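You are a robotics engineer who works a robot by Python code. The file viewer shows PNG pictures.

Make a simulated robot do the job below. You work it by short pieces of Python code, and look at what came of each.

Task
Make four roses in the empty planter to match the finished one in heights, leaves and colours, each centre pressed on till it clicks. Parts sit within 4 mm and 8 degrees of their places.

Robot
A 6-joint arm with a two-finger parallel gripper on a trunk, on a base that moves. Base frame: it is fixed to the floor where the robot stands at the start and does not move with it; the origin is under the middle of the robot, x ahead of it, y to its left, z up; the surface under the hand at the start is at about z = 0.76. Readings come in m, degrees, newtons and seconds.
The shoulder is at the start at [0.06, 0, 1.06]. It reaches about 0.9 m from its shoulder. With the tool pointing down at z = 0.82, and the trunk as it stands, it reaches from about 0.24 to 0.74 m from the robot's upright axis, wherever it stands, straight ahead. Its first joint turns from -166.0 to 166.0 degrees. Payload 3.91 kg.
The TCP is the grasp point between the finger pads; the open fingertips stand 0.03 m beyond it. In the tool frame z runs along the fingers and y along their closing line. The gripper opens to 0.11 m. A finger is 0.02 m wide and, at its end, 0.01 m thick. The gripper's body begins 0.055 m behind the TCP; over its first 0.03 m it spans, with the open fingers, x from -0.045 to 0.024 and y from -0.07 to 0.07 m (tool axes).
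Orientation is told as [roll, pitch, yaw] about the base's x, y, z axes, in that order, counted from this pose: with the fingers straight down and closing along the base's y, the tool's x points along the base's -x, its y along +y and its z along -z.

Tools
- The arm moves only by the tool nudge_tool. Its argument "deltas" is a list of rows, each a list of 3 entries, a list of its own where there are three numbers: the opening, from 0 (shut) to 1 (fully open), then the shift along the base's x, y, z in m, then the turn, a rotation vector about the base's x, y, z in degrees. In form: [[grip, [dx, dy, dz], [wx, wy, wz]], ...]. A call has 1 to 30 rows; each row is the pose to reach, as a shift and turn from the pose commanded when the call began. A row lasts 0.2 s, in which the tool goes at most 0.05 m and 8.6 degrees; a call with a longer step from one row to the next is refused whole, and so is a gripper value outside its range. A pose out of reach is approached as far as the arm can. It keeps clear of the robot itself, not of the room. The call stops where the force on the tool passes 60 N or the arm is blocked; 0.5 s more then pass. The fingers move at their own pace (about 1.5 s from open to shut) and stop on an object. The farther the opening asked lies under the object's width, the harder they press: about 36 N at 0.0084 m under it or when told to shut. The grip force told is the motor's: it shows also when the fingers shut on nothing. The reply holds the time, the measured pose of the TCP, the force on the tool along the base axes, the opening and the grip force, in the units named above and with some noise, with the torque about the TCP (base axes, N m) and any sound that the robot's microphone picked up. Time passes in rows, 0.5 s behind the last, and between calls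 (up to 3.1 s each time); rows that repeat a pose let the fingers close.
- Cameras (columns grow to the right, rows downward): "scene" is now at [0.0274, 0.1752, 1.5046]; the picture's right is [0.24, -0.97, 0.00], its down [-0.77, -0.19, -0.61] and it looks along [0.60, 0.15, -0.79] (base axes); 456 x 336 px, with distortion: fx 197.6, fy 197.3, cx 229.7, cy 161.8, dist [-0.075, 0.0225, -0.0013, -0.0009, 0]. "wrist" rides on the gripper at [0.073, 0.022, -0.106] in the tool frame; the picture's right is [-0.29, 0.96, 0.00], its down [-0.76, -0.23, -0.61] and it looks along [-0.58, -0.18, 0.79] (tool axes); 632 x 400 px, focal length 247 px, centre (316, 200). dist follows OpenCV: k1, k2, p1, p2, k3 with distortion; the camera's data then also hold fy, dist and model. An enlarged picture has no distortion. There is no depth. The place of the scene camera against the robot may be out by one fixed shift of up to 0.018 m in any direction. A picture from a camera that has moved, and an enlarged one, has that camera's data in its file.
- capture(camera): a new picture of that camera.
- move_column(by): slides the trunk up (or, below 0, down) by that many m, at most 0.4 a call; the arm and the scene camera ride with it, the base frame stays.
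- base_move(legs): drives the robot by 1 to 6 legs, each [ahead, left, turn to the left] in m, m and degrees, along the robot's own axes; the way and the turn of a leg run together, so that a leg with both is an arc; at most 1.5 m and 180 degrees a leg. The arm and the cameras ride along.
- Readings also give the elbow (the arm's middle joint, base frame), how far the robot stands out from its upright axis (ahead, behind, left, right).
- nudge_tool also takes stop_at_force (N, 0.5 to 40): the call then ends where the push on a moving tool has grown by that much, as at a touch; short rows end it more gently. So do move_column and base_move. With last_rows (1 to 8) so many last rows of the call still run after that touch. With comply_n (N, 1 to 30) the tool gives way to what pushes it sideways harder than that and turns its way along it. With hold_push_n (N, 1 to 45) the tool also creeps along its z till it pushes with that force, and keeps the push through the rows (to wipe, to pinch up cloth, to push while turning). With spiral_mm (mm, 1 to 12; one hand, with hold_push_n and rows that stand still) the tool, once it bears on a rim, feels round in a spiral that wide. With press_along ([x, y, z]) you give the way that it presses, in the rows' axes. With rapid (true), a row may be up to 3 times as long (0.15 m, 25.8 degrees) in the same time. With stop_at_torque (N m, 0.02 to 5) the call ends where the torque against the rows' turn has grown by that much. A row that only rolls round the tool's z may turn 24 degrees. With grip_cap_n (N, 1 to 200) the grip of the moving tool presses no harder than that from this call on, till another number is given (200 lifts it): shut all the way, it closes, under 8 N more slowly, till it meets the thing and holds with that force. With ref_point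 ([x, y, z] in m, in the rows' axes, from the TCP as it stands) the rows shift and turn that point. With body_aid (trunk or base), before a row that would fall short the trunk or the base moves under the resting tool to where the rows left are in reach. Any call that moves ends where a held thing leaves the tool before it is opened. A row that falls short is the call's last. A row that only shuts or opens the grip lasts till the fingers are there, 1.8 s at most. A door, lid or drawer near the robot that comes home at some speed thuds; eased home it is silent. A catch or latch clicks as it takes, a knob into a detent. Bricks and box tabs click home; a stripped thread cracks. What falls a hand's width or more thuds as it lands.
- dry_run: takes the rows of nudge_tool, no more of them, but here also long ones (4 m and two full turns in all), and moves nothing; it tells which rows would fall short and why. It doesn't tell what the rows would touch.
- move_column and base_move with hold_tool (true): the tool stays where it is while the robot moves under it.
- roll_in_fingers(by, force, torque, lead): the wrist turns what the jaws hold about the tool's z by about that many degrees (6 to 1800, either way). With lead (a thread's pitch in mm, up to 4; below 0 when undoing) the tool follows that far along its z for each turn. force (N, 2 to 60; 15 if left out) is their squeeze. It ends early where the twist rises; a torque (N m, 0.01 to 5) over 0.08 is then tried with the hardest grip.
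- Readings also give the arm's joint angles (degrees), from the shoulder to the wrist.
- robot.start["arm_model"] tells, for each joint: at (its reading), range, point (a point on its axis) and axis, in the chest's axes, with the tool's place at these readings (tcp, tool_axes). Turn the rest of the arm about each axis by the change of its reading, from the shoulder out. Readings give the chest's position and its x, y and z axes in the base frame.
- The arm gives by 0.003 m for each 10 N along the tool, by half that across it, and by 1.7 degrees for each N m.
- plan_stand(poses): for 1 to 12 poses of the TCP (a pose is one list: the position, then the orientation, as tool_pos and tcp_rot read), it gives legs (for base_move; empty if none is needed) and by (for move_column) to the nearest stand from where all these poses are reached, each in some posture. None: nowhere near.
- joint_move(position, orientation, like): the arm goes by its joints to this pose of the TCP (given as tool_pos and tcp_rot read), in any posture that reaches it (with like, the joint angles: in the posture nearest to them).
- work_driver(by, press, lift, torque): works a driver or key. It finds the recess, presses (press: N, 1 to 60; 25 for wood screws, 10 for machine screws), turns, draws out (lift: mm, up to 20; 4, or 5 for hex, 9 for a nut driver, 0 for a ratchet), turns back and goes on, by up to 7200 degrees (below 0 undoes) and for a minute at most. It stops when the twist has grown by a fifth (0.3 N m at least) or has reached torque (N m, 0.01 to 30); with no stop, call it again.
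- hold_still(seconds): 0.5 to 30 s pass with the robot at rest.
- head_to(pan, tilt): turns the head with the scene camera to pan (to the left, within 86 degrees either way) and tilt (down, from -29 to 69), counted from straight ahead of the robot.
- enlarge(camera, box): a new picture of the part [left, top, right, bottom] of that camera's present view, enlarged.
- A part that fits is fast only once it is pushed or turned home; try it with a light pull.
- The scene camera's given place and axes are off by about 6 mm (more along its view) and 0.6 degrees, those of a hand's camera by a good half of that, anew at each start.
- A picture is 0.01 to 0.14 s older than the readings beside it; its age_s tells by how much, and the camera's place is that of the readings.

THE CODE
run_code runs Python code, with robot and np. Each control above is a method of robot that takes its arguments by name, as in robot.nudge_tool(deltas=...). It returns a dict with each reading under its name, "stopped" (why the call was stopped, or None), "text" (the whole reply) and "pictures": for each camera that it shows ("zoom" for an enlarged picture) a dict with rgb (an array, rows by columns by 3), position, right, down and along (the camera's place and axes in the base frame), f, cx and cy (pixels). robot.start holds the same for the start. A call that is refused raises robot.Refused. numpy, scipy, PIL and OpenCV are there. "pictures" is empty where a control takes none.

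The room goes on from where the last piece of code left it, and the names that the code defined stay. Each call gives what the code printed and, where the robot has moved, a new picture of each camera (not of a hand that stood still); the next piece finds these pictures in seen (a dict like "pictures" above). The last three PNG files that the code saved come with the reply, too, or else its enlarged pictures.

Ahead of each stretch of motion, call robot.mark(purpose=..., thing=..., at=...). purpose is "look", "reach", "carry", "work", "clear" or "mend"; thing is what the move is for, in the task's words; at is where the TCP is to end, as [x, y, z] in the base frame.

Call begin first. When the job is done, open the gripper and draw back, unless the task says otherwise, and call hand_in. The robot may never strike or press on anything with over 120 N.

Request:
begin()

```text
The code runs in /workdir/runs/start0.
t: 0.0
tool_pos: [0.3975, -0.0242, 1.1128]
tcp_rot: [0.1, 0.0, 0.1]
ft_force: [0.4, 0.3, -0.8]
moment: [0.0, 0.03, -0.01]
width: 0.1099
gripper_force: 0.0
joint angles: [4.3, 7.5, 0.0, 95.9, 0.0, 76.6, -4.3]
elbow: [0.0777, -0.0004, 1.4259]
trunk travel left (down, up): [-0.5, 0.09]
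robot x, y, heading: [0.0007, -0.0017, 0.0]
stands out: [0.442, 0.296, 0.296, 0.296]
chest position: [-0.0004, -0.0009, 1.0602]
chest axes: [[1.0, 0.0, -0.0003], [0.0, 1.0, -0.0004], [0.0003, 0.0004, 1.0]]
head pan, tilt: [14.1, 52.1]
at 0 s; pictures: scene, wrist
```

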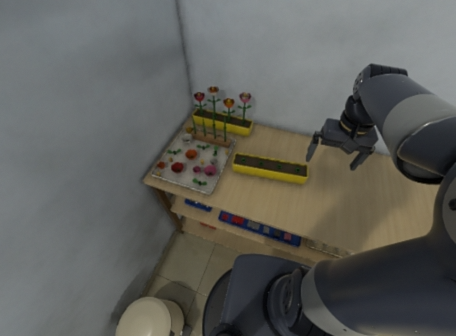

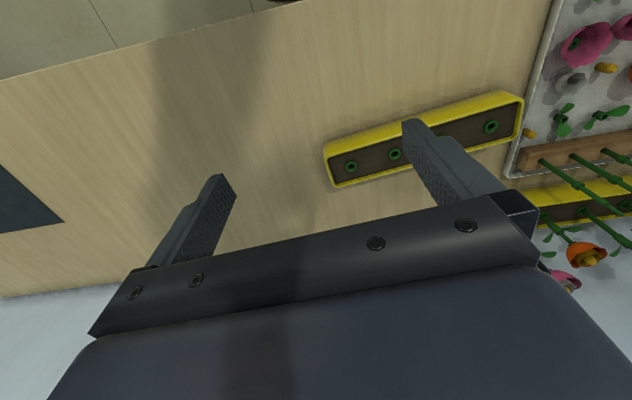

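```python
import numpy as np
from PIL import Image
print(robot.start.keys())
for k,v in robot.start.items():
    if k!='pictures': print(k, v)
for k,v in robot.start['pictures'].items():
    print(k, {a:b for a,b in v.items() if a!='rgb'})
r=robot.enlarge(camera='scene', box=[140,75,320,210])
z=r['pictures']['zoom']; print(z['rgb'].shape, {a:b for a,b in z.items() if a!='rgb'})
r=robot.enlarge(camera='scene', box=[184,80,260,144])
r=robot.enlarge(camera='scene', box=[148,125,240,197])
```

```text
dict_keys(['stopped', 'text', 't', 'tool_pos', 'tcp_rot', 'ft_force', 'moment', 'width', 'gripper_force', 'joint angles', 'elbow', 'trunk travel left (down, up)', 'robot x, y, heading', 'stands out', 'chest position', 'chest axes', 'head pan, tilt', 'pictures', 'arm_model'])
stopped None
text t: 0.0
tool_pos: [0.3975, -0.0242, 1.1128]
tcp_rot: [0.1, 0.0, 0.1]
ft_force: [0.4, 0.3, -0.8]
moment: [0.0, 0.03, -0.01]
width: 0.1099
gripper_force: 0.0
joint angles: [4.3, 7.5, 0.0, 95.9, 0.0, 76.6, -4.3]
elbow: [0.0777, -0.0004, 1.4259]
trunk travel left (down, up): [-0.5, 0.09]
robot x, y, heading: [0.0007, -0.0017, 0.0]
stands out: [0.442, 0.296, 0.296, 0.296]
chest position: [-0.0004, -0.0009, 1.0602]
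chest axes: [[1.0, 0.0, -0.0003], [0.0, 1.0, -0.0004], [0.0003, 0.0004, 1.0]]
head pan, tilt: [14.1, 52.1]
t 0.0
tool_pos [0.3975, -0.0242, 1.1128]
tcp_rot [0.1, 0.0, 0.1]
ft_force [0.4, 0.3, -0.8]
moment [0.0, 0.03, -0.01]
width 0.1099
gripper_force 0.0
joint angles [4.3, 7.5, 0.0, 95.9, 0.0, 76.6, -4.3]
elbow [0.0777, -0.0004, 1.4259]
trunk travel left (down, up) [-0.5, 0.09]
robot x, y, heading [0.0007, -0.0017, 0.0]
stands out [0.442, 0.296, 0.296, 0.296]
chest position [-0.0004, -0.0009, 1.0602]
chest axes [[1.0, 0.0, -0.0003], [0.0, 1.0, -0.0004], [0.0003, 0.0004, 1.0]]
head pan, tilt [14.1, 52.1]
arm_model {'at': [4.32, 7.51, 0.0, 95.92, 0.0, 76.57, -4.32], 'range': [[-164.0, 164.0], [-84.0, 118.0], [0.0, 0.0], [2.0, 152.0], [-164.0, 164.0], [-115.0, 115.0], [-172.0, 172.0]], 'point': [[0.0598, -0.0004, -0.1655], [0.0597, -0.0004, 0.0002], [0.0739, -0.0016, 0.1084], [0.0774, -0.0019, 0.365], [0.1747, -0.0093, 0.3108], [0.3964, -0.026, 0.2578], [0.3964, -0.0259, 0.1878]], 'axis': [[0.0003, 0.0004, -1.0], [0.0752, 0.9972, 0.0004], [0.0, 0.0, 0.0], [0.0752, 0.9972, 0.0004], [0.9699, -0.0731, -0.2321], [0.0752, 0.9972, 0.0004], [0.0003, 0.0004, -1.0]], 'slides': [False, False, False, False, False, False, False], 'tcp': [0.3964, -0.0259, 0.0528], 'tool_axes': [[-1.0, -0.0001, -0.0003], [-0.0001, 1.0, 0.0004], [0.0003, 0.0004, -1.0]]}
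scene {'position': array([0.0274, 0.1752, 1.5046]), 'right': array([ 2.428e-01, -9.701e-01,  3.000e-04]), 'down': array([-0.766 , -0.1919, -0.6135]), 'along': array([ 0.5952,  0.1487, -0.7897]), 'f': 197.6, 'cx': 229.7, 'cy': 161.8, 'fy': 197.3, 'dist': array([-0.075 ,  0.0225, -0.0013, -0.0009,  0.    ]), 'model': 'radial', 'age_s': 0.019}
wrist {'position': array([ 0.3233, -0.0022,  1.2171]), 'right': array([ 0.2907,  0.9568, -0.0011]), 'down': array([ 0.7598, -0.2301,  0.6082]), 'along': array([ 0.5816, -0.1776, -0.7938]), 'f': 247.3, 'cx': 316.0, 'cy': 200.0, 'age_s': 0.036}
(334, 456, 3) {'position': array([0.0274, 0.1752, 1.5046]), 'right': array([ 2.428e-01, -9.701e-01,  3.000e-04]), 'down': array([-0.766 , -0.1919, -0.6135]), 'along': array([ 0.5952,  0.1487, -0.7897]), 'f': 476.2, 'cx': 226.7, 'cy': 214.9, 'age_s': 0.019}
at 0 s; pictures: 002_zoom.png, 003_zoom.png, 004_zoom.png
```

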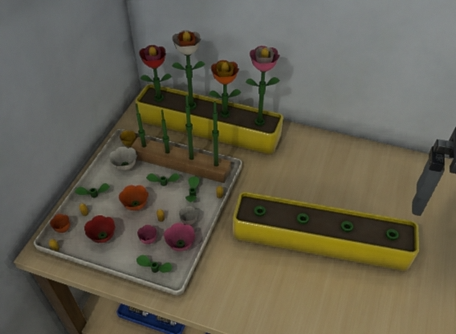

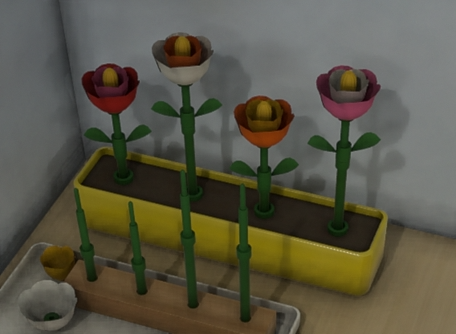

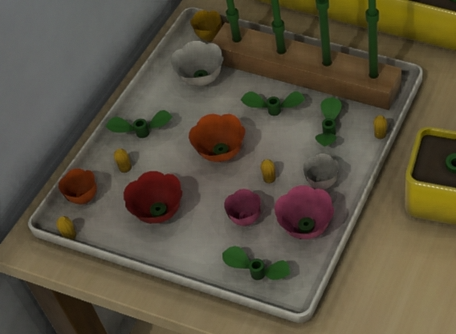

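```python
import cv2, pickle, os
print(os.getcwd())
PICS={}
def zoom(cam, box, name=None, scale=2, save=True):
    r=robot.enlarge(camera=cam, box=[int(b) for b in box])
    z=r['pictures']['zoom']
    if name:
        PICS[name]=z
        if save:
            im=Image.fromarray(z['rgb'].astype(np.uint8))
            im=im.resize((im.width*scale, im.height*scale), Image.LANCZOS)
            im.save(name+'.png')
    return z
PICS['s0']=robot.start['pictures']['scene']; PICS['w0']=robot.start['pictures']['wrist']
z=zoom('scene',[186,80,260,140],'sA')
z=zoom('scene',[150,128,236,196],'sB')
z=zoom('wrist',[482,0,632,150],'wA')
for n in ['sA','sB','wA']:
    print(n,PICS[n]['rgb'].shape,{a:b for a,b in PICS[n].items() if a!='rgb'})
```

```text
/workdir/runs/start0
sA (334, 456, 3) {'position': array([0.0274, 0.1752, 1.5046]), 'right': array([ 2.428e-01, -9.701e-01,  3.000e-04]), 'down': array([-0.766 , -0.1919, -0.6135]), 'along': array([ 0.5952,  0.1487, -0.7897]), 'f': 1077.7, 'cx': 265.0, 'cy': 452.9, 'age_s': 0.019}
sB (334, 456, 3) {'position': array([0.0274, 0.1752, 1.5046]), 'right': array([ 2.428e-01, -9.701e-01,  3.000e-04]), 'down': array([-0.766 , -0.1919, -0.6135]), 'along': array([ 0.5952,  0.1487, -0.7897]), 'f': 956.1, 'cx': 408.1, 'cy': 165.6, 'age_s': 0.019}
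wA (400, 632, 3) {'position': array([ 0.3233, -0.0022,  1.2171]), 'right': array([ 0.2907,  0.9568, -0.0011]), 'down': array([ 0.7598, -0.2301,  0.6082]), 'along': array([ 0.5816, -0.1776, -0.7938]), 'f': 659.6, 'cx': -210.7, 'cy': 533.3, 'age_s': 0.036}
at 0 s; pictures: sA.png, sB.png, wA.png
```

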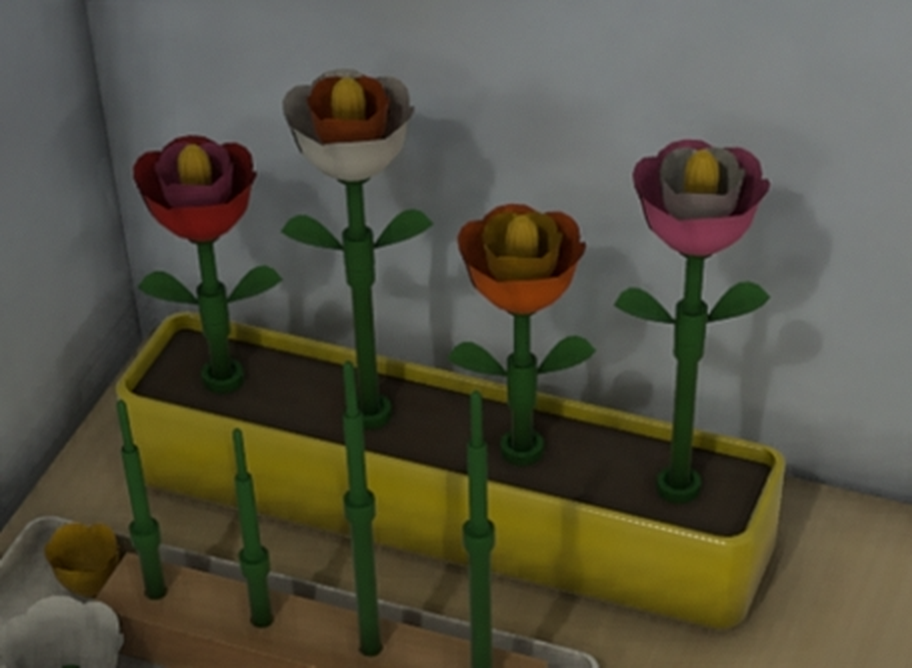

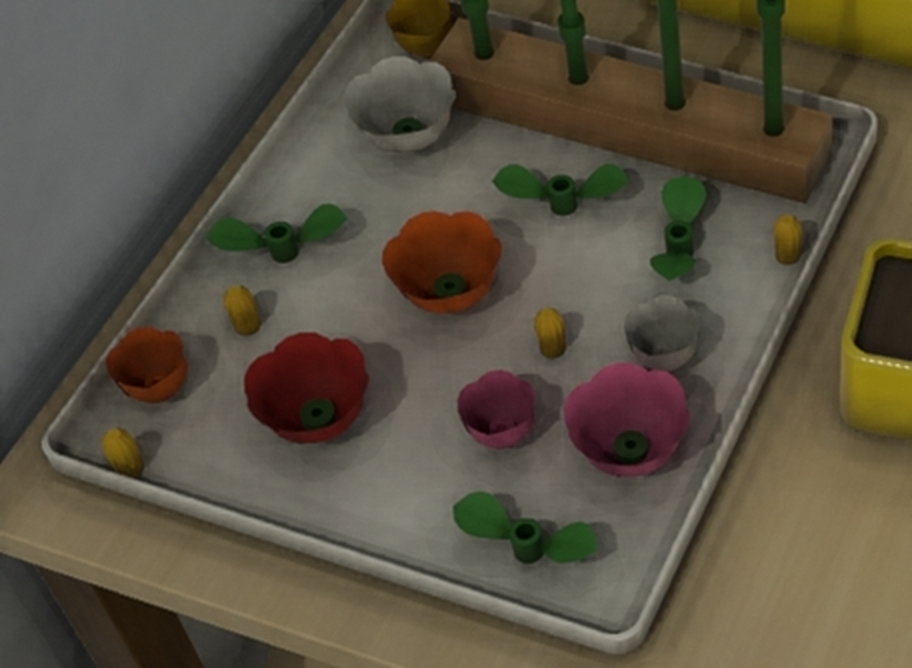

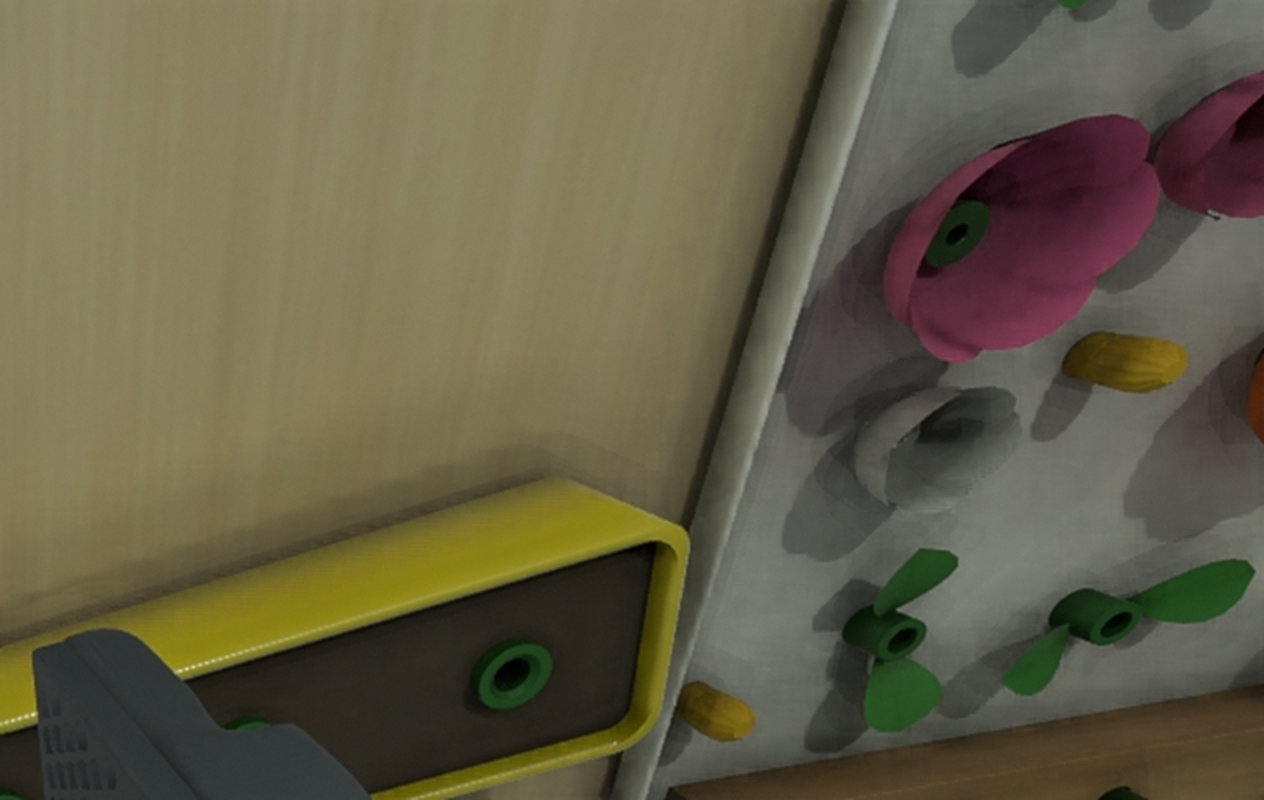

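```python
def ray(p,u,v):
    x=(u-p['cx'])/p['f']; y=(v-p['cy'])/p.get('fy',p['f'])
    if 'dist' in p and p['dist'] is not None:
        K=np.eye(3)
        xy=cv2.undistortPoints(np.array([[[x,y]]],float),K,np.array(p['dist'],float))[0,0]
        x,y=xy
    d=np.array(p['right'])*x+np.array(p['down'])*y+np.array(p['along'])
    return np.array(p['position'],float), d/np.linalg.norm(d)
def onz(p,u,v,z):
    o,d=ray(p,u,v); return o+d*(z-o[2])/d[2]
def proj(p,X):
    X=np.atleast_2d(X)-np.array(p['position'])
    a=X@np.array(p['along']); x=X@np.array(p['right'])/a; y=X@np.array(p['down'])/a
    if 'dist' in p and p['dist'] is not None:
        k1,k2,p1,p2,k3=p['dist']; r2=x*x+y*y; s=1+k1*r2+k2*r2**2+k3*r2**3
        x,y=x*s+2*p1*x*y+p2*(r2+2*x*x), y*s+p1*(r2+2*y*y)+2*p2*x*y
    return np.stack([x*p['f']+p['cx'], y*p.get('fy',p['f'])+p['cy']],1)
def tri(rays):
    A=np.zeros((3,3)); b=np.zeros(3)
    for o,d in rays:
        M=np.eye(3)-np.outer(d,d); A+=M; b+=M@o
    X=np.linalg.solve(A,b)
    return X,[float(np.linalg.norm(np.cross(X-o,d))) for o,d in rays]
def up(name,u,v,s=2): return ray(PICS[name],(u+0.5)/s-0.5,(v+0.5)/s-0.5)
np.set_printoptions(precision=4,suppress=True,linewidth=160)
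for n,a,b in [('pink hole',(630,444),(958,234)),('leaf1 top',(679,232),(902,637)),('leaf2 top',(561,185),(1114,625))]:
    print(n,tri([up('sB',*a),up('wA',*b)]))
z=zoom('scene',[228,140,316,196],'sC')
z=zoom('wrist',[312,80,532,200],'wB')
z=zoom('wrist',[492,130,632,300],'wC')
```

```text
pink hole (array([0.4881, 0.3776, 0.765 ]), [0.010054806454263647, 0.01005480645426358])
leaf1 top (array([0.6173, 0.3938, 0.7668]), [0.009225931039699972, 0.009225931039700137])
leaf2 top (array([0.6336, 0.4624, 0.7666]), [0.008898688171718483, 0.008898688171718502])
at 0 s; pictures: sC.png, wB.png, wC.png
```

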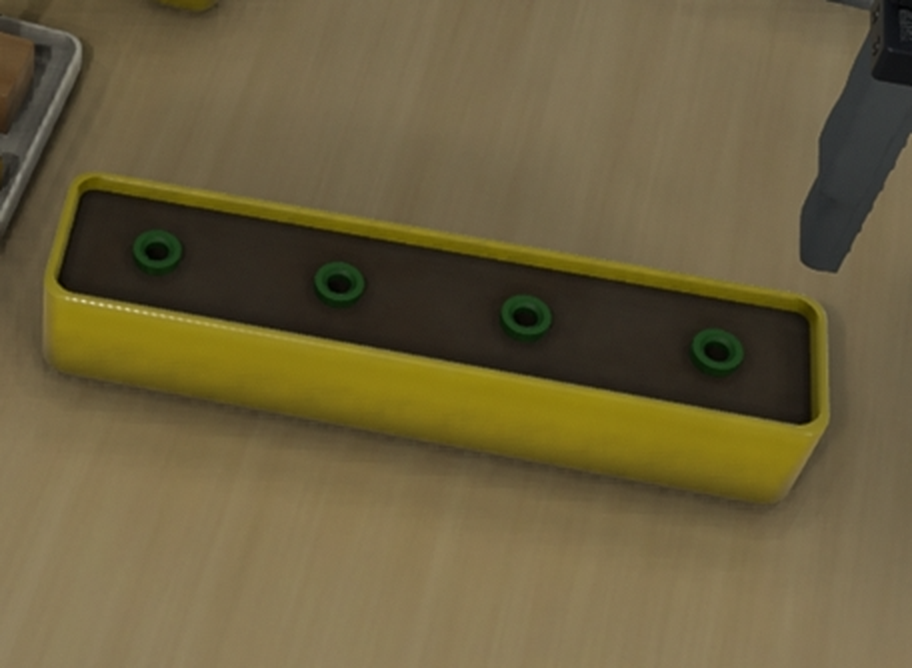

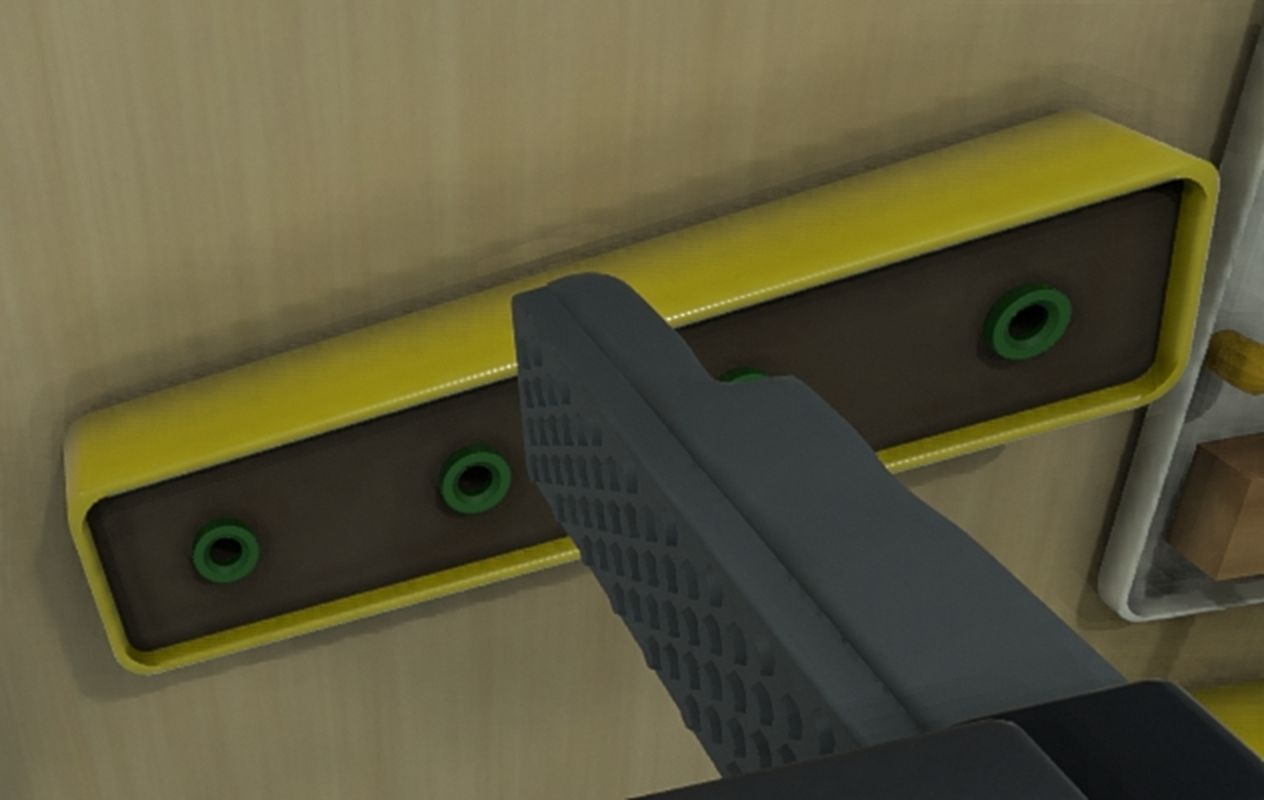

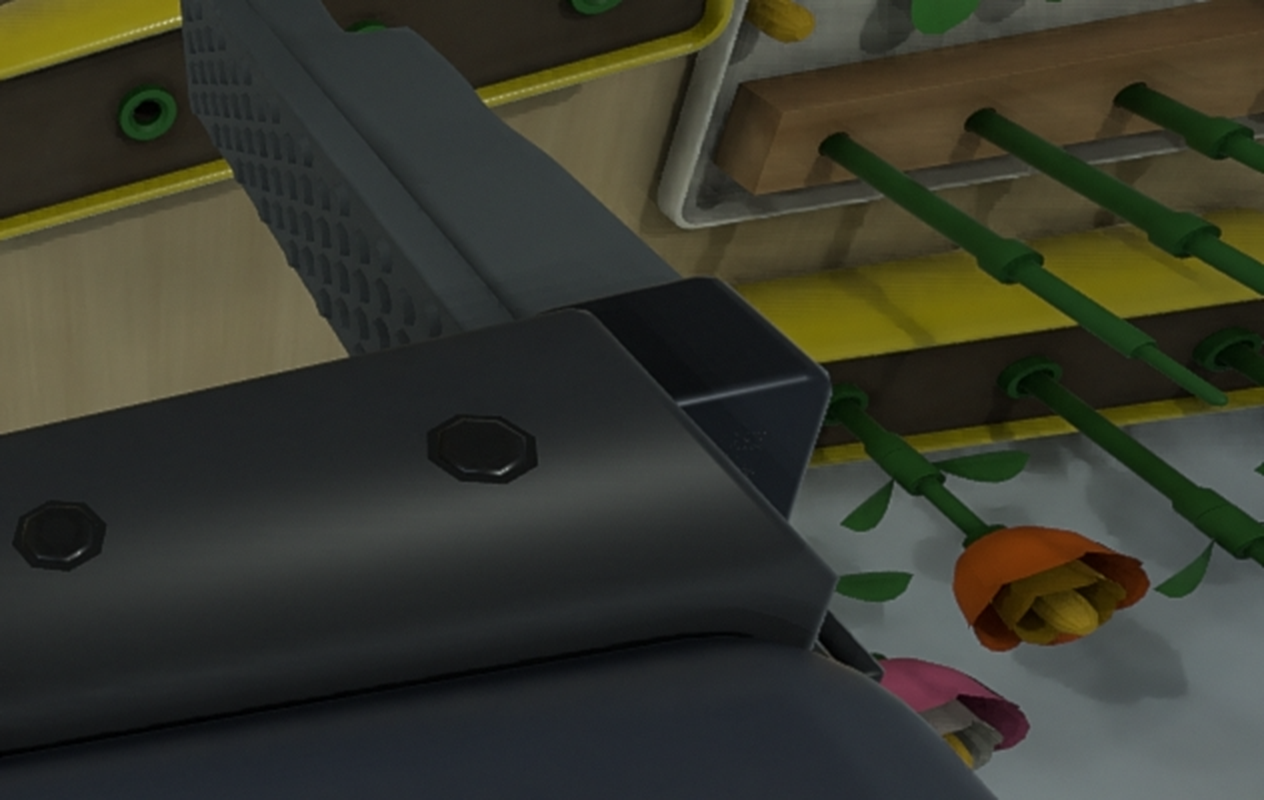

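```python
def Z(name,u,v,z,s=2): 
    o,d=up(name,u,v,s); return o+d*(z-o[2])/d[2]
for n,a,b in [('h1',(157,249),(1028,321)),('h3',(525,316),(476,482)),('h4',(717,351),(226,554))]:
    print(n,tri([up('sC',*a),up('wB',*b)]), Z('wB',*b,0.81), Z('sC',*a,0.81))
for n,a in [('tray nl',(45,450)),('tray nr',(632,645)),('tray fr',(877,115)),('stem1',(484,55)),('stem2',(577,80)),('stem3',(674,105)),('stem4',(773,131))]:
    print(n,Z('sB',*a,0.775 if 'tray' in n else 0.795))
for n,a in [('m1',(222,373)),('m2',(370,408)),('m3',(522,445)),('m4',(680,483))]:
    print(n,Z('sA',*a,0.81))
s=PICS['s0']
for n,a,z in [('table nl',(143,180),0.76),('table edge',(330,246),0.76),('table far',(300,131),0.76),('floor wall',(178,232),0),('floor wall2',(140,292),0),('bin',(150,322),0.3),('bin r',(184,325),0.3),('bin far',(150,298),0.3)]:
    print(n,onz(s,*a,z))
z=zoom('scene',[60,160,330,336],'sD')
z=zoom('scene',[0,0,456,336],'sE')
```

```text
h1 (array([0.5726, 0.2465, 0.8007]), [0.009633864737863786, 0.009633864737863826]) [0.5569 0.2345 0.81  ] [0.5768 0.2493 0.81  ]
h3 (array([0.5824, 0.0825, 0.7928]), [0.009354280813748842, 0.009354280813748821]) [0.5627 0.074  0.81  ] [0.5792 0.0885 0.81  ]
h4 (array([ 0.585 , -0.0014,  0.792 ]), [0.009660527056497968, 0.009660527056498173]) [ 0.5653 -0.007   0.81  ] [0.5804 0.0079 0.81  ]
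tray nl [0.4239 0.6409 0.775 ]
tray nr [0.3931 0.3481 0.775 ]
tray fr [0.7261 0.3169 0.775 ]
stem1 [0.6994 0.5247 0.795 ]
stem2 [0.6936 0.471  0.795 ]
stem3 [0.6884 0.4165 0.795 ]
stem4 [0.6829 0.3621 0.795 ]
m1 [0.844 0.54  0.81 ]
m2 [0.836  0.4596 0.81  ]
m3 [0.8273 0.3794 0.81  ]
m4 [0.8188 0.2988 0.81  ]
table nl [0.3923 0.6692 0.76  ]
table edge [ 0.2973 -0.1375  0.76  ]
table far [ 0.8908 -0.0078  0.76  ]
floor wall [0.4052 0.6761 0.    ]
floor wall2 [-0.0326  0.7649  0.    ]
bin [-0.1231  0.5376  0.3   ]
bin r [-0.0909  0.3724  0.3   ]
bin far [-0.0311  0.5838  0.3   ]
at 0 s; pictures: sD.png, sE.png
```

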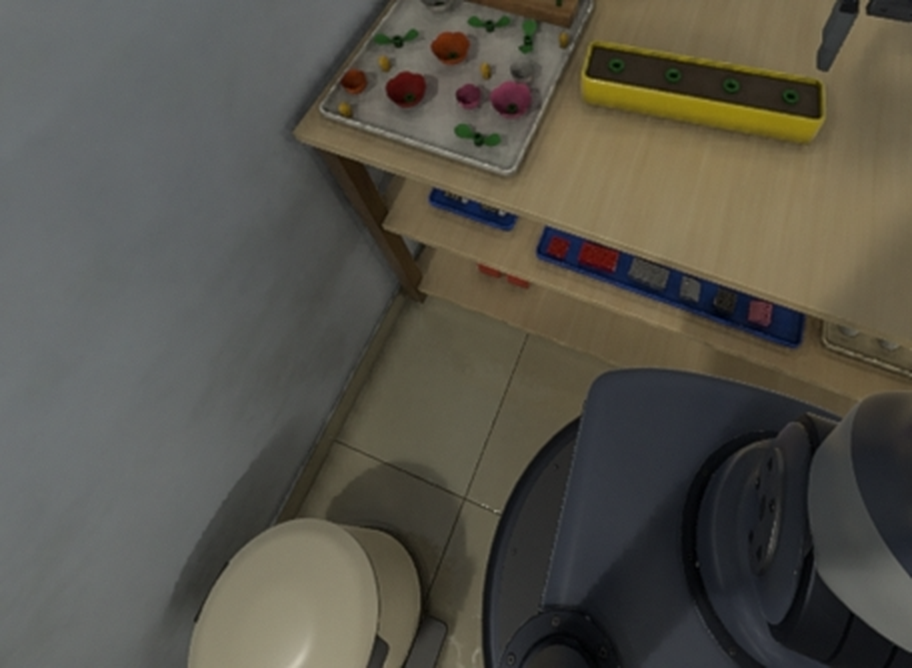

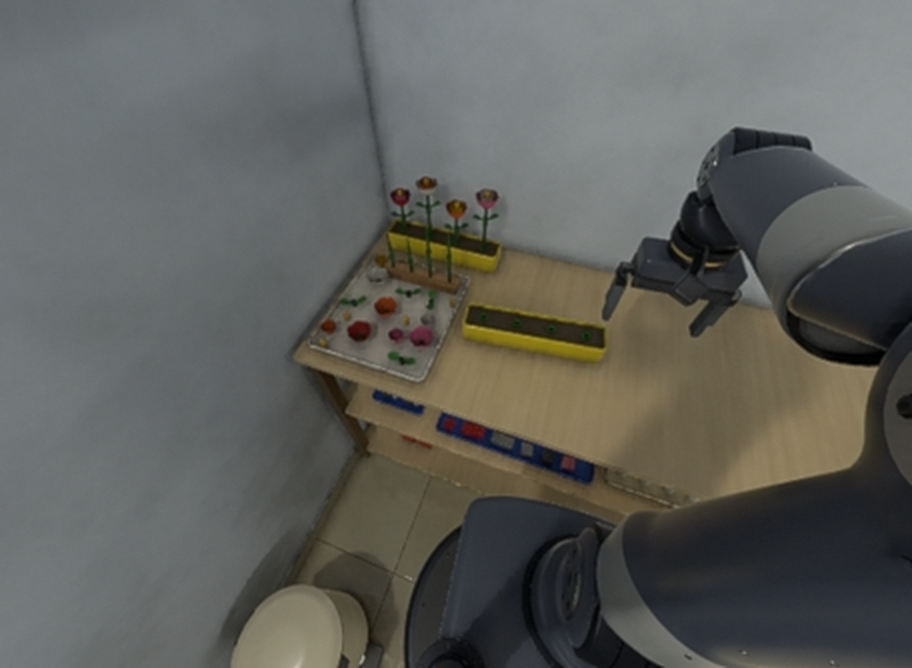

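```python
z=zoom('scene',[105,270,205,336],'sF')
z=zoom('scene',[135,165,255,265],'sG')
for a in [(420,590),(400,545),(360,528),(447,625),(425,620),(440,660)]:
    print(a, Z('sD',*a,0.0), Z('sD',*a,0.03))
for zz in [0.25,0.3,0.35,0.4,0.45]:
    P=np.array([Z('sD',*a,zz) for a in [(192,640),(215,575),(260,532),(310,519),(355,540),(378,585),(377,635)]])
    A=np.c_[2*P[:,:2],np.ones(len(P))]; c=np.linalg.lstsq(A,(P[:,:2]**2).sum(1),rcond=None)[0]
    print(zz,c[:2],np.sqrt(c[2]+c[0]**2+c[1]**2))
poses=[[0.69,0.56,0.80,0,0,0],[0.68,0.51,0.95,0,0,0],[0.68,0.41,1.05,0,0,0],[0.42,0.59,0.80,0,0,0],[0.565,-0.01,0.85,0,0,0],[0.565,0.15,1.1,0,0,0]]
print(robot.plan_stand(poses=poses)['text'])
```

```text
(420, 590) [-0.0873  0.4385  0.    ] [-0.085   0.4333  0.03  ]
(400, 545) [-0.0346  0.5015  0.    ] [-0.0334  0.495   0.03  ]
(360, 528) [-0.029   0.5875  0.    ] [-0.0279  0.5793  0.03  ]
(447, 625) [-0.1209  0.3724  0.    ] [-0.1179  0.3685  0.03  ]
(425, 620) [-0.1242  0.4135  0.    ] [-0.1212  0.4087  0.03  ]
(440, 660) [-0.1673  0.3676  0.    ] [-0.1634  0.3637  0.03  ]
0.25 [-0.1615  0.5732] 0.13859918385938277
0.3 [-0.1539  0.5574] 0.13307554350152345
0.35 [-0.1464  0.5415] 0.12755190314366688
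0.4 [-0.1389  0.5256] 0.12202826278580813
0.45 [-0.1314  0.5098] 0.11650462242794955
legs: None
by: None
at 0 s; pictures: scene, wrist, sF.png, sG.png
```

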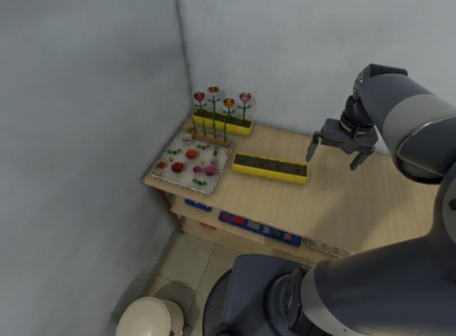

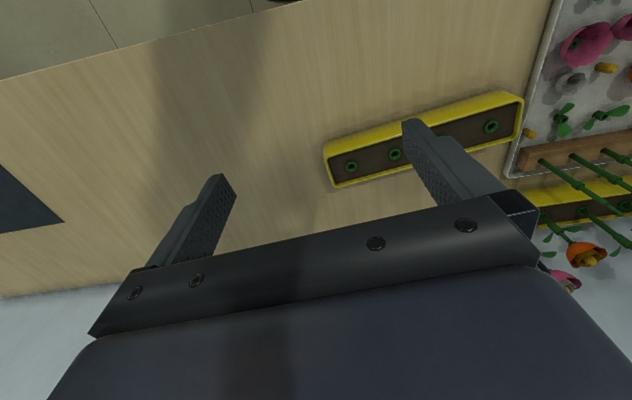

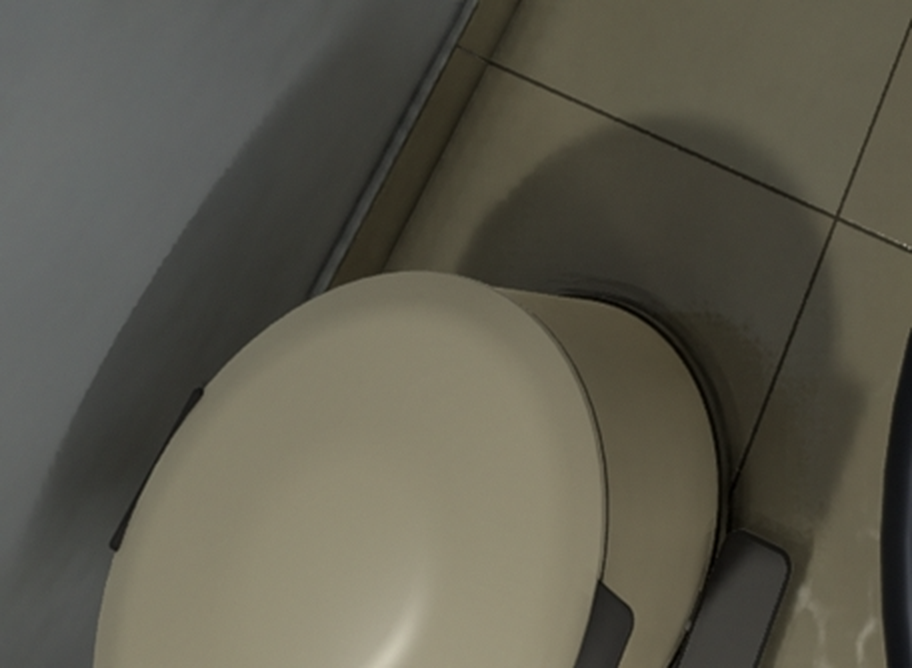

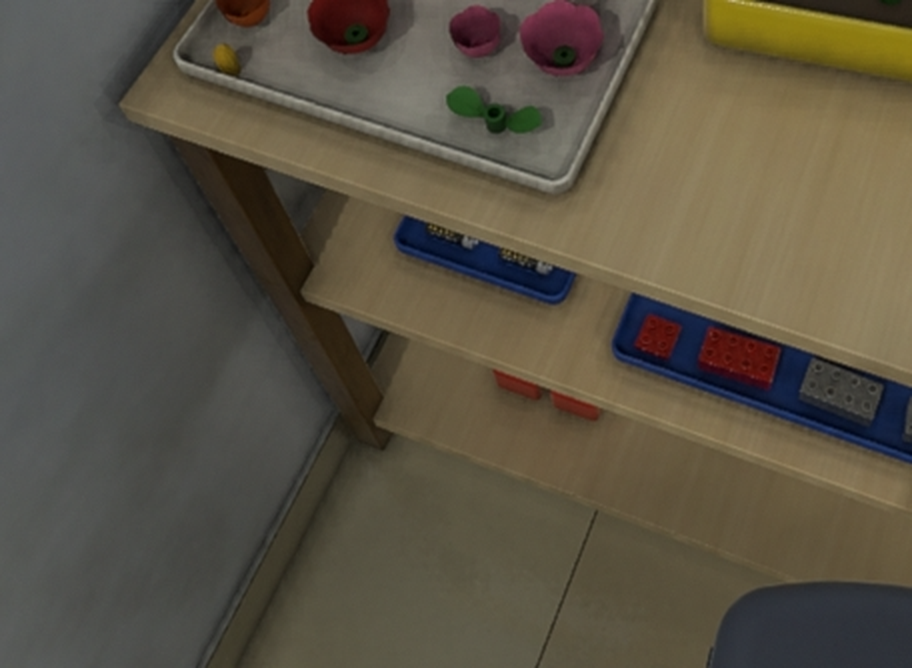

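```python
w=PICS['w0']
print('table edge wrist',onz(w,0,78,0.76),onz(w,150,39,0.76),onz(w,300,1,0.76))
print('far edge wrist',onz(w,0,297,0.76),onz(w,110,283,0.76))
print('table edge scene',Z('sG',122,105,0.76),Z('sG',500,235,0.76),Z('sG',910,372,0.76))
print('leg foot',Z('sG',382,447,0),Z('sG',355,438,0))
for zz in [0.05,0.08,0.1,0.15]: print('low shelf',zz,Z('sG',378,427,zz),Z('sG',790,578,zz))
for zz in [0.4,0.45,0.5]: print('mid shelf',zz,Z('sG',303,293,zz),Z('sG',910,500,zz))
for zz in [0.02,0.05]: print('pedal',Z('sF',790,565,zz),Z('sF',745,530,zz),Z('sF',763,665,zz))
for zz in [0.1,0.2,0.3]:
    P=np.array([Z('sD',*a,zz) for a in [(578,420),(545,447),(515,487),(495,535),(484,590),(484,640),(487,665)]])
    A=np.c_[2*P[:,:2],np.ones(len(P))]; c=np.linalg.lstsq(A,(P[:,:2]**2).sum(1),rcond=None)[0]
    print('base',zz,c[:2],np.sqrt(c[2]+c[0]**2+c[1]**2), np.linalg.norm(P[:,:2],axis=1))
parts={'leafA':((280,235),.783),'leafB':((561,185),.783),'leafC':((679,232),.783),'leafD':((525,530),.783),
'Owhite':((408,127),.772),'Oorange':((450,285),.772),'Ored':((317,411),.772),'Opink':((630,444),.772),
'Iyellow':((420,12),.79),'Iorange':((147,358),.79),'Ipink':((497,402),.79),'Iwhite':((663,326),.79),
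'c1':((124,455),.775),'c2':((243,312),.775),'c3':((551,335),.775),'c4':((787,241),.775)}
for k,(a,zz) in parts.items(): print(k,Z('sB',*a,zz)-[0.018,0.015,0])
for n,a,b in [('pink hole',(630,444),(958,234)),('leaf1 top',(679,232),(902,637)),('leaf2 top',(561,185),(1114,625))]:
    print(n,Z('sB',*a,0.775),Z('wA',*b,0.775))
```

```text
table edge wrist [ 0.2544 -0.5406  0.76  ] [ 0.2817 -0.2598  0.76  ] [ 0.306  -0.0216  0.76  ]
far edge wrist [ 0.7427 -1.2323  0.76  ] [ 0.7848 -0.8188  0.76  ]
table edge scene [0.3878 0.6674 0.76  ] [0.358  0.3819 0.76  ] [0.3324 0.1139 0.76  ]
leg foot [0.405  0.6368 0.    ] [0.407  0.6715 0.    ]
low shelf 0.05 [0.4123 0.6346 0.05  ] [0.3697 0.1481 0.05  ]
low shelf 0.08 [0.4043 0.6251 0.08  ] [0.3626 0.1487 0.08  ]
low shelf 0.1 [0.3991 0.6188 0.1   ] [0.3579 0.1491 0.1   ]
low shelf 0.15 [0.3858 0.603  0.15  ] [0.3461 0.15   0.15  ]
mid shelf 0.4 [0.4179 0.6391 0.4   ] [0.371  0.0691 0.4   ]
mid shelf 0.45 [0.4002 0.6181 0.45  ] [0.3555 0.0739 0.45  ]
mid shelf 0.5 [0.3825 0.5971 0.5   ] [0.3399 0.0787 0.5   ]
pedal [-0.1224  0.3672  0.02  ] [-0.1133  0.4027  0.02  ] [-0.172   0.3666  0.02  ]
pedal [-0.1194  0.3633  0.05  ] [-0.1104  0.3981  0.05  ] [-0.168   0.3627  0.05  ]
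base 0.1 [0.0116 0.0174] 0.3025610921732521 [0.3233 0.3227 0.3227 0.3204 0.3181 0.314  0.3119]
base 0.2 [0.0128 0.0286] 0.281020362273405 [0.3102 0.3113 0.3122 0.3102 0.3075 0.3027 0.3   ]
base 0.3 [0.0139 0.0398] 0.2594796323735578 [0.2974 0.2999 0.3017 0.3    0.2969 0.2914 0.2883]
leafA [0.5475 0.5698 0.783 ]
leafB [0.6133 0.445  0.783 ]
leafC [0.5976 0.3779 0.783 ]
leafD [0.4142 0.3942 0.783 ]
Owhite [0.6421 0.5412 0.772 ]
Oorange [0.5459 0.4811 0.772 ]
Ored [0.4587 0.5145 0.772 ]
Opink [0.4765 0.3662 0.772 ]
Iyellow [0.7091 0.5575 0.79  ]
Iorange [0.4567 0.5951 0.79  ]
Ipink [0.4725 0.4275 0.79  ]
Iwhite [0.5336 0.3663 0.79  ]
c1 [0.4122 0.5893 0.775 ]
c2 [0.5032 0.5716 0.775 ]
c3 [0.5262 0.4214 0.775 ]
c4 [0.6116 0.326  0.775 ]
pink hole [0.4926 0.3803 0.775 ] [0.4754 0.3607 0.775 ]
leaf1 top [0.6221 0.3953 0.775 ] [0.6017 0.3792 0.775 ]
leaf2 top [0.638  0.4632 0.775 ] [0.6177 0.446  0.775 ]
at 0 s; pictures: none, as the robot has not moved
```

```python
for i in range(5):
    r=robot.capture(camera='wrist'); p=r['pictures']['wrist']
    print(p['position'],p['along'],p['right'],p['age_s'], [k for k in r.keys()] if i==0 else '')
print(r['text'])
def zavg(cam,box,name,n=4,scale=2,gain=1.0,save=True):
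    acc=None; ps=[]
    for i in range(n):
        z=robot.enlarge(camera=cam, box=[int(b) for b in box])['pictures']['zoom']
        acc=z['rgb'].astype(float) if acc is None else acc+z['rgb']
        ps.append(z)
    z=dict(z); z['rgb']=acc/n
    for k in ['position','right','down','along']: z[k]=np.mean([p[k] for p in ps],0)
    PICS[name]=z
    if save: show(name,scale,gain)
    return z,ps
def show(name,scale=2,gain=1.0,out=None):
    a=np.clip(PICS[name]['rgb']*gain,0,255).astype(np.uint8)
    im=Image.fromarray(a); im=im.resize((int(im.width*scale), int(im.height*scale)), Image.LANCZOS); im.save((out or name)+'.png')
z,ps=zavg('scene',[186,82,262,138],'sA2',n=6,scale=3,gain=1.6)
print(np.std([p['rgb'].astype(float) for p in ps],0).mean(), z['f'])
z,ps=zavg('scene',[168,108,244,164],'sR',n=6,scale=3,gain=1.6)
```

```text
[ 0.3233 -0.0022  1.2171] [ 0.5816 -0.1776 -0.7938] [ 0.2907  0.9568 -0.0011] 0.036 ['stopped', 'text', 'taken', 'pictures']
[ 0.3233 -0.0022  1.2171] [ 0.5816 -0.1776 -0.7938] [ 0.2907  0.9568 -0.0011] 0.036 
[ 0.3233 -0.0022  1.2171] [ 0.5816 -0.1776 -0.7938] [ 0.2907  0.9568 -0.0011] 0.036 
[ 0.3233 -0.0022  1.2171] [ 0.5816 -0.1776 -0.7938] [ 0.2907  0.9568 -0.0011] 0.036 
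[ 0.3233 -0.0022  1.2171] [ 0.5816 -0.1776 -0.7938] [ 0.2907  0.9568 -0.0011] 0.036 
taken
0.6702153019882601 1154.5
at 0 s; pictures: sA2.png, sR.png
```

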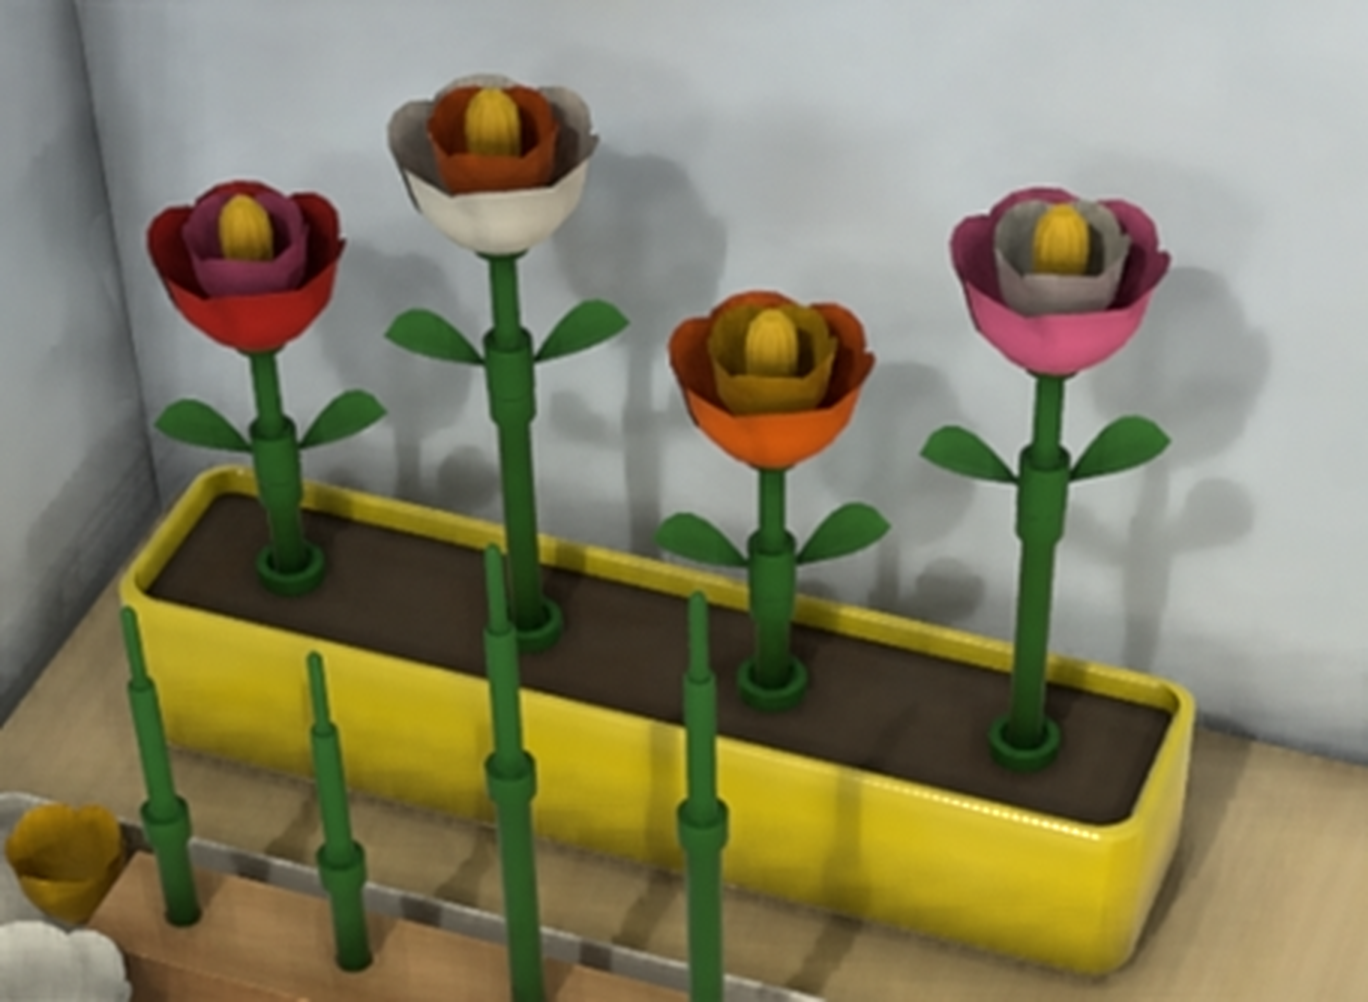

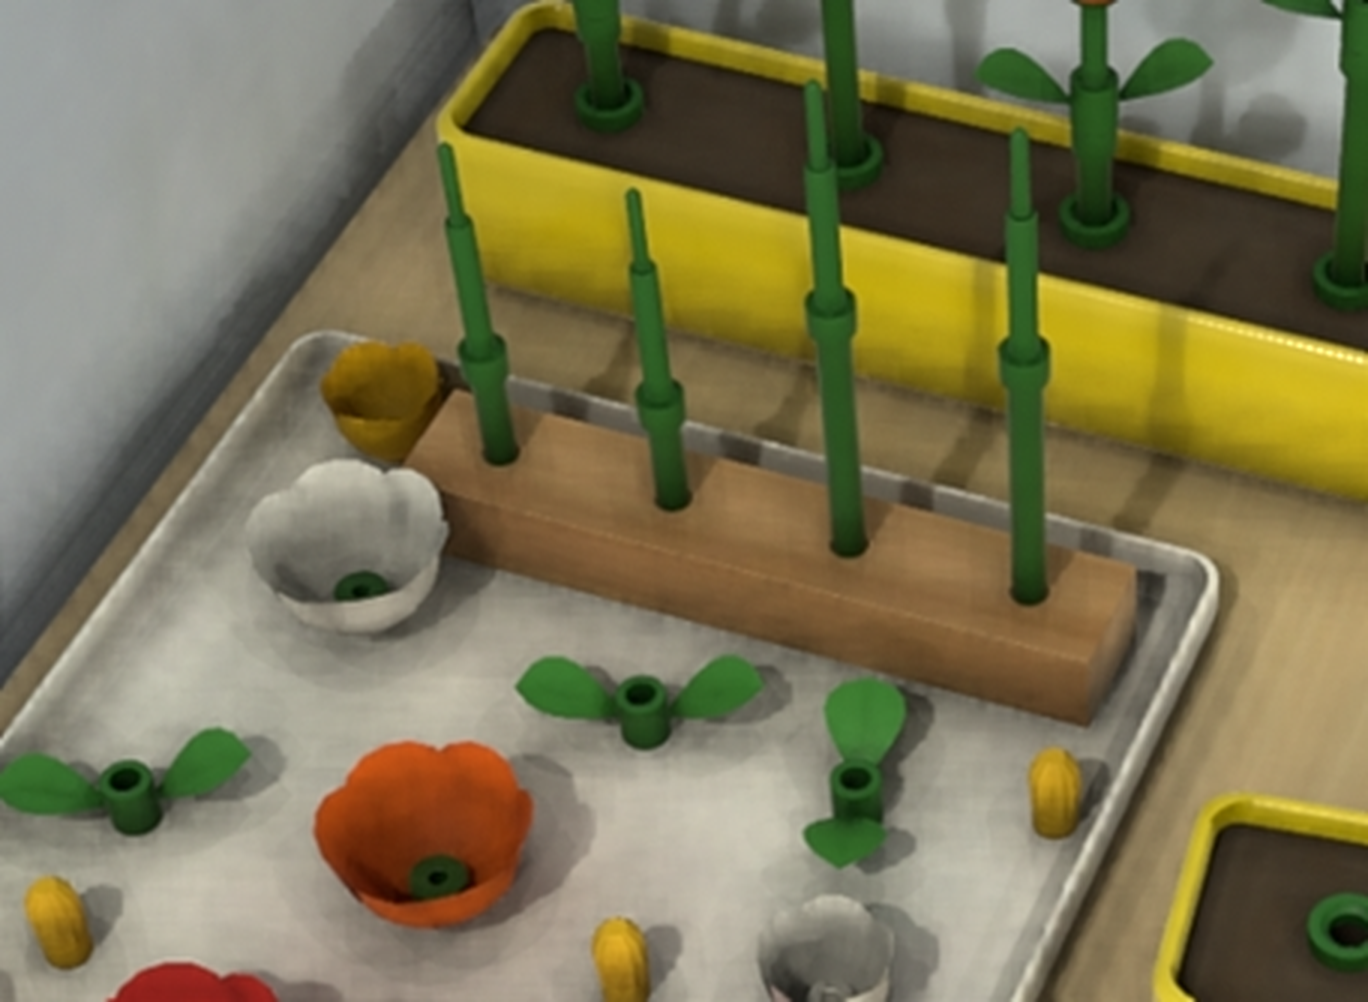

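```python
def onvert(name,u,v,xy,s=2):
    o,d=up(name,u,v,s)
    t=np.dot(np.array(xy[:2])-o[:2],d[:2])/np.dot(d[:2],d[:2]); X=o+t*d
    return X[2], float(np.cross(d[:2]/np.linalg.norm(d[:2]),np.array(xy[:2])-o[:2]))
# rack stems
for n,(b,c,m,t) in {'s1':((501,455),(483,347),(459,220),(445,144)),'s2':((673,501),(660,390),(642,267),(633,189)),'s3':((849,547),(831,300),(821,165),(813,81)),'s4':((1029,594),(1024,350),(1021,214),(1019,128))}.items():
    B=Z('sR',*b,0.795,3)
    print(n,B,[np.round(onvert('sR',*q,B,3),4) for q in (c,m,t)])
M={'m1':((291,563),(274,428),(245,194),(155,425),(387,411)),'m2':((530,616),(508,338),(491,87),(386,335),(629,321)),'m3':((773,678),(772,541),(771,308),(654,541),(890,526)),'m4':((1025,738),(1044,456),(1063,205),(920,454),(1171,440))}
for n,(b,lt,top,l1,l2) in M.items():
    B=Z('sA2',*b,0.81,3)
    zl=onvert('sA2',*lt,B,3); zt=onvert('sA2',*top,B,3)
    out=[]
    best=None
    for zz in np.arange(0.82,1.0,0.0005):
        a=Z('sA2',*l1,zz,3); c=Z('sA2',*l2,zz,3); e=np.linalg.norm((a+c)[:2]/2-B[:2])
        if best is None or e<best[0]: best=(e,zz,np.linalg.norm(a-c),np.degrees(np.arctan2(*(a-c)[1::-1])))
    print(n,B,np.round(zl,4),np.round(zt,4),np.round(best,4))
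```

```text
s1 [0.7003 0.5249 0.795 ] [array([0.8365, 0.0006]), array([0.8821, 0.0006]), array([0.9079, 0.0006])]
s2 [0.6945 0.4705 0.795 ] [array([0.8378, 0.0006]), array([0.882 , 0.0003]), array([0.9084, 0.0007])]
s3 [0.6891 0.4163 0.795 ] [array([0.8867, 0.0006]), array([0.9314, 0.0009]), array([0.9575, 0.0006])]
s4 [0.6838 0.3621 0.795 ] [array([0.886 , 0.0003]), array([0.9311, 0.0004]), array([0.9578, 0.0004])]
m1 [0.8442 0.5397 0.81  ] [0.8605 0.0005] [0.9397 0.0015] [  0.0002   0.864    0.0698 109.7557]
m2 [0.8378 0.4594 0.81  ] [ 0.9102 -0.0005] [ 0.9887 -0.0001] [  0.0004   0.9135   0.0696 109.6218]
m3 [0.8278 0.3792 0.81  ] [ 0.8613 -0.0002] [ 0.94   -0.0002] [  0.0001   0.864    0.0693 109.8119]
m4 [0.8197 0.2992 0.81  ] [ 0.9114 -0.0003] [ 0.9895 -0.    ] [  0.0001   0.9145   0.0699 109.216 ]
at 0 s; pictures: none, as the robot has not moved
```

```python
robot.mark(purpose='reach', thing='stems in the rack', at=[0.38,0.25,1.11])
r=robot.base_move(legs=[[0.022,0.072,0],[0,0,28]])
print(r['text'])
for k,v in r['pictures'].items(): print(k,{a:b for a,b in v.items() if a!='rgb'})
```

```text
t: 2.4
tool_pos: [0.3818, 0.2415, 1.1131]
tcp_rot: [-0.2, -0.1, 28.7]
ft_force: [-0.2, -0.1, -0.1]
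moment: [-0.04, -0.01, -0.01]
width: 0.1099
gripper_force: 0.2
joint angles: [4.3, 7.5, 0.0, 95.9, -0.1, 76.6, -4.3]
elbow: [0.0901, 0.1101, 1.4252]
trunk travel left (down, up): [-0.5, 0.09]
robot x, y, heading: [0.0224, 0.074, 28.6]
stands out: [0.442, 0.296, 0.296, 0.296]
chest position: [0.0218, 0.0727, 1.0596]
chest axes: [[0.8769, 0.4807, -0.0003], [-0.4807, 0.8769, -0.0004], [0.0, 0.0005, 1.0]]
head pan, tilt: [14.1, 52.1]
at 2 s; pictures: scene, wrist
```

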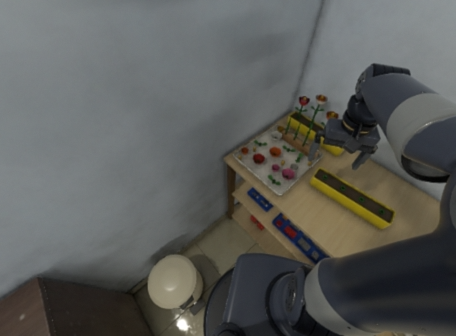

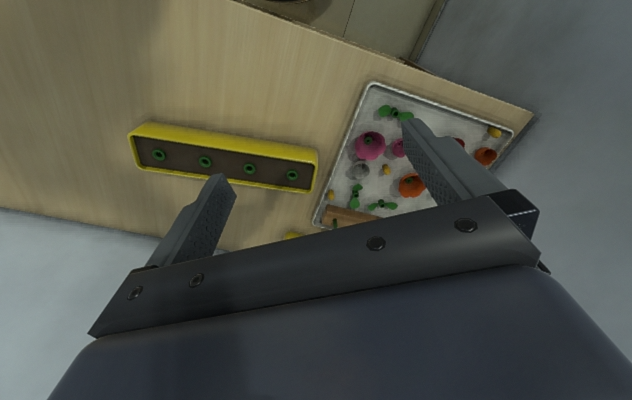

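```python
from scipy.spatial.transform import Rotation as Rot
R0=np.diag([-1.,1.,-1.])
def Rt(rpy): return Rot.from_euler('xyz',rpy,degrees=True).as_matrix()@R0
def camR(p): return np.stack([p['right'],p['down'],p['along']],1)
LOG=[]
last=r
PICS['s1']=seen['scene']; PICS['w1']=seen['wrist']
for k,v in seen.items(): print(k,{a:b for a,b in v.items() if a!='rgb'})
for rr,p in [(robot.start,PICS['w0']),(r,PICS['w1'])]:
    R=Rt(rr['tcp_rot']); print(R.T@(p['position']-np.array(rr['tool_pos'])), (R.T@camR(p)).T.ravel())
z,_=zavg('wrist',[120,110,330,200],'w1P',n=3)
z,_=zavg('wrist',[305,75,535,235],'w1T',n=3)
z,_=zavg('scene',[215,90,365,200],'s1T',n=3,scale=3,gain=1.4)
```

```text
scene {'position': array([-0.0386,  0.2396,  1.5046]), 'right': array([ 0.6792, -0.7339,  0.0004]), 'down': array([-0.5794, -0.5365, -0.6135]), 'along': array([ 0.4505,  0.4165, -0.7897]), 'f': 197.6, 'cx': 229.7, 'cy': 161.8, 'fy': 197.3, 'dist': array([-0.075 ,  0.0225, -0.0013, -0.0009,  0.    ]), 'model': 'radial', 'age_s': 0.046}
wrist {'position': array([0.3067, 0.2267, 1.2176]), 'right': array([-0.2068,  0.9784, -0.0019]), 'down': array([0.7774, 0.1654, 0.6069]), 'along': array([ 0.5942,  0.124 , -0.7947]), 'f': 247.3, 'cx': 316.0, 'cy': 200.0, 'age_s': 0.03}
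[ 0.0742  0.0223 -0.1043] [-0.2924  0.9563  0.0028 -0.7594 -0.2304 -0.6086 -0.5813 -0.18    0.7935]
[ 0.0728  0.0227 -0.1047] [-0.2885  0.9575 -0.0009 -0.7624 -0.2304 -0.6048 -0.5794 -0.1738  0.7963]
at 2 s; pictures: w1P.png, w1T.png, s1T.png
```

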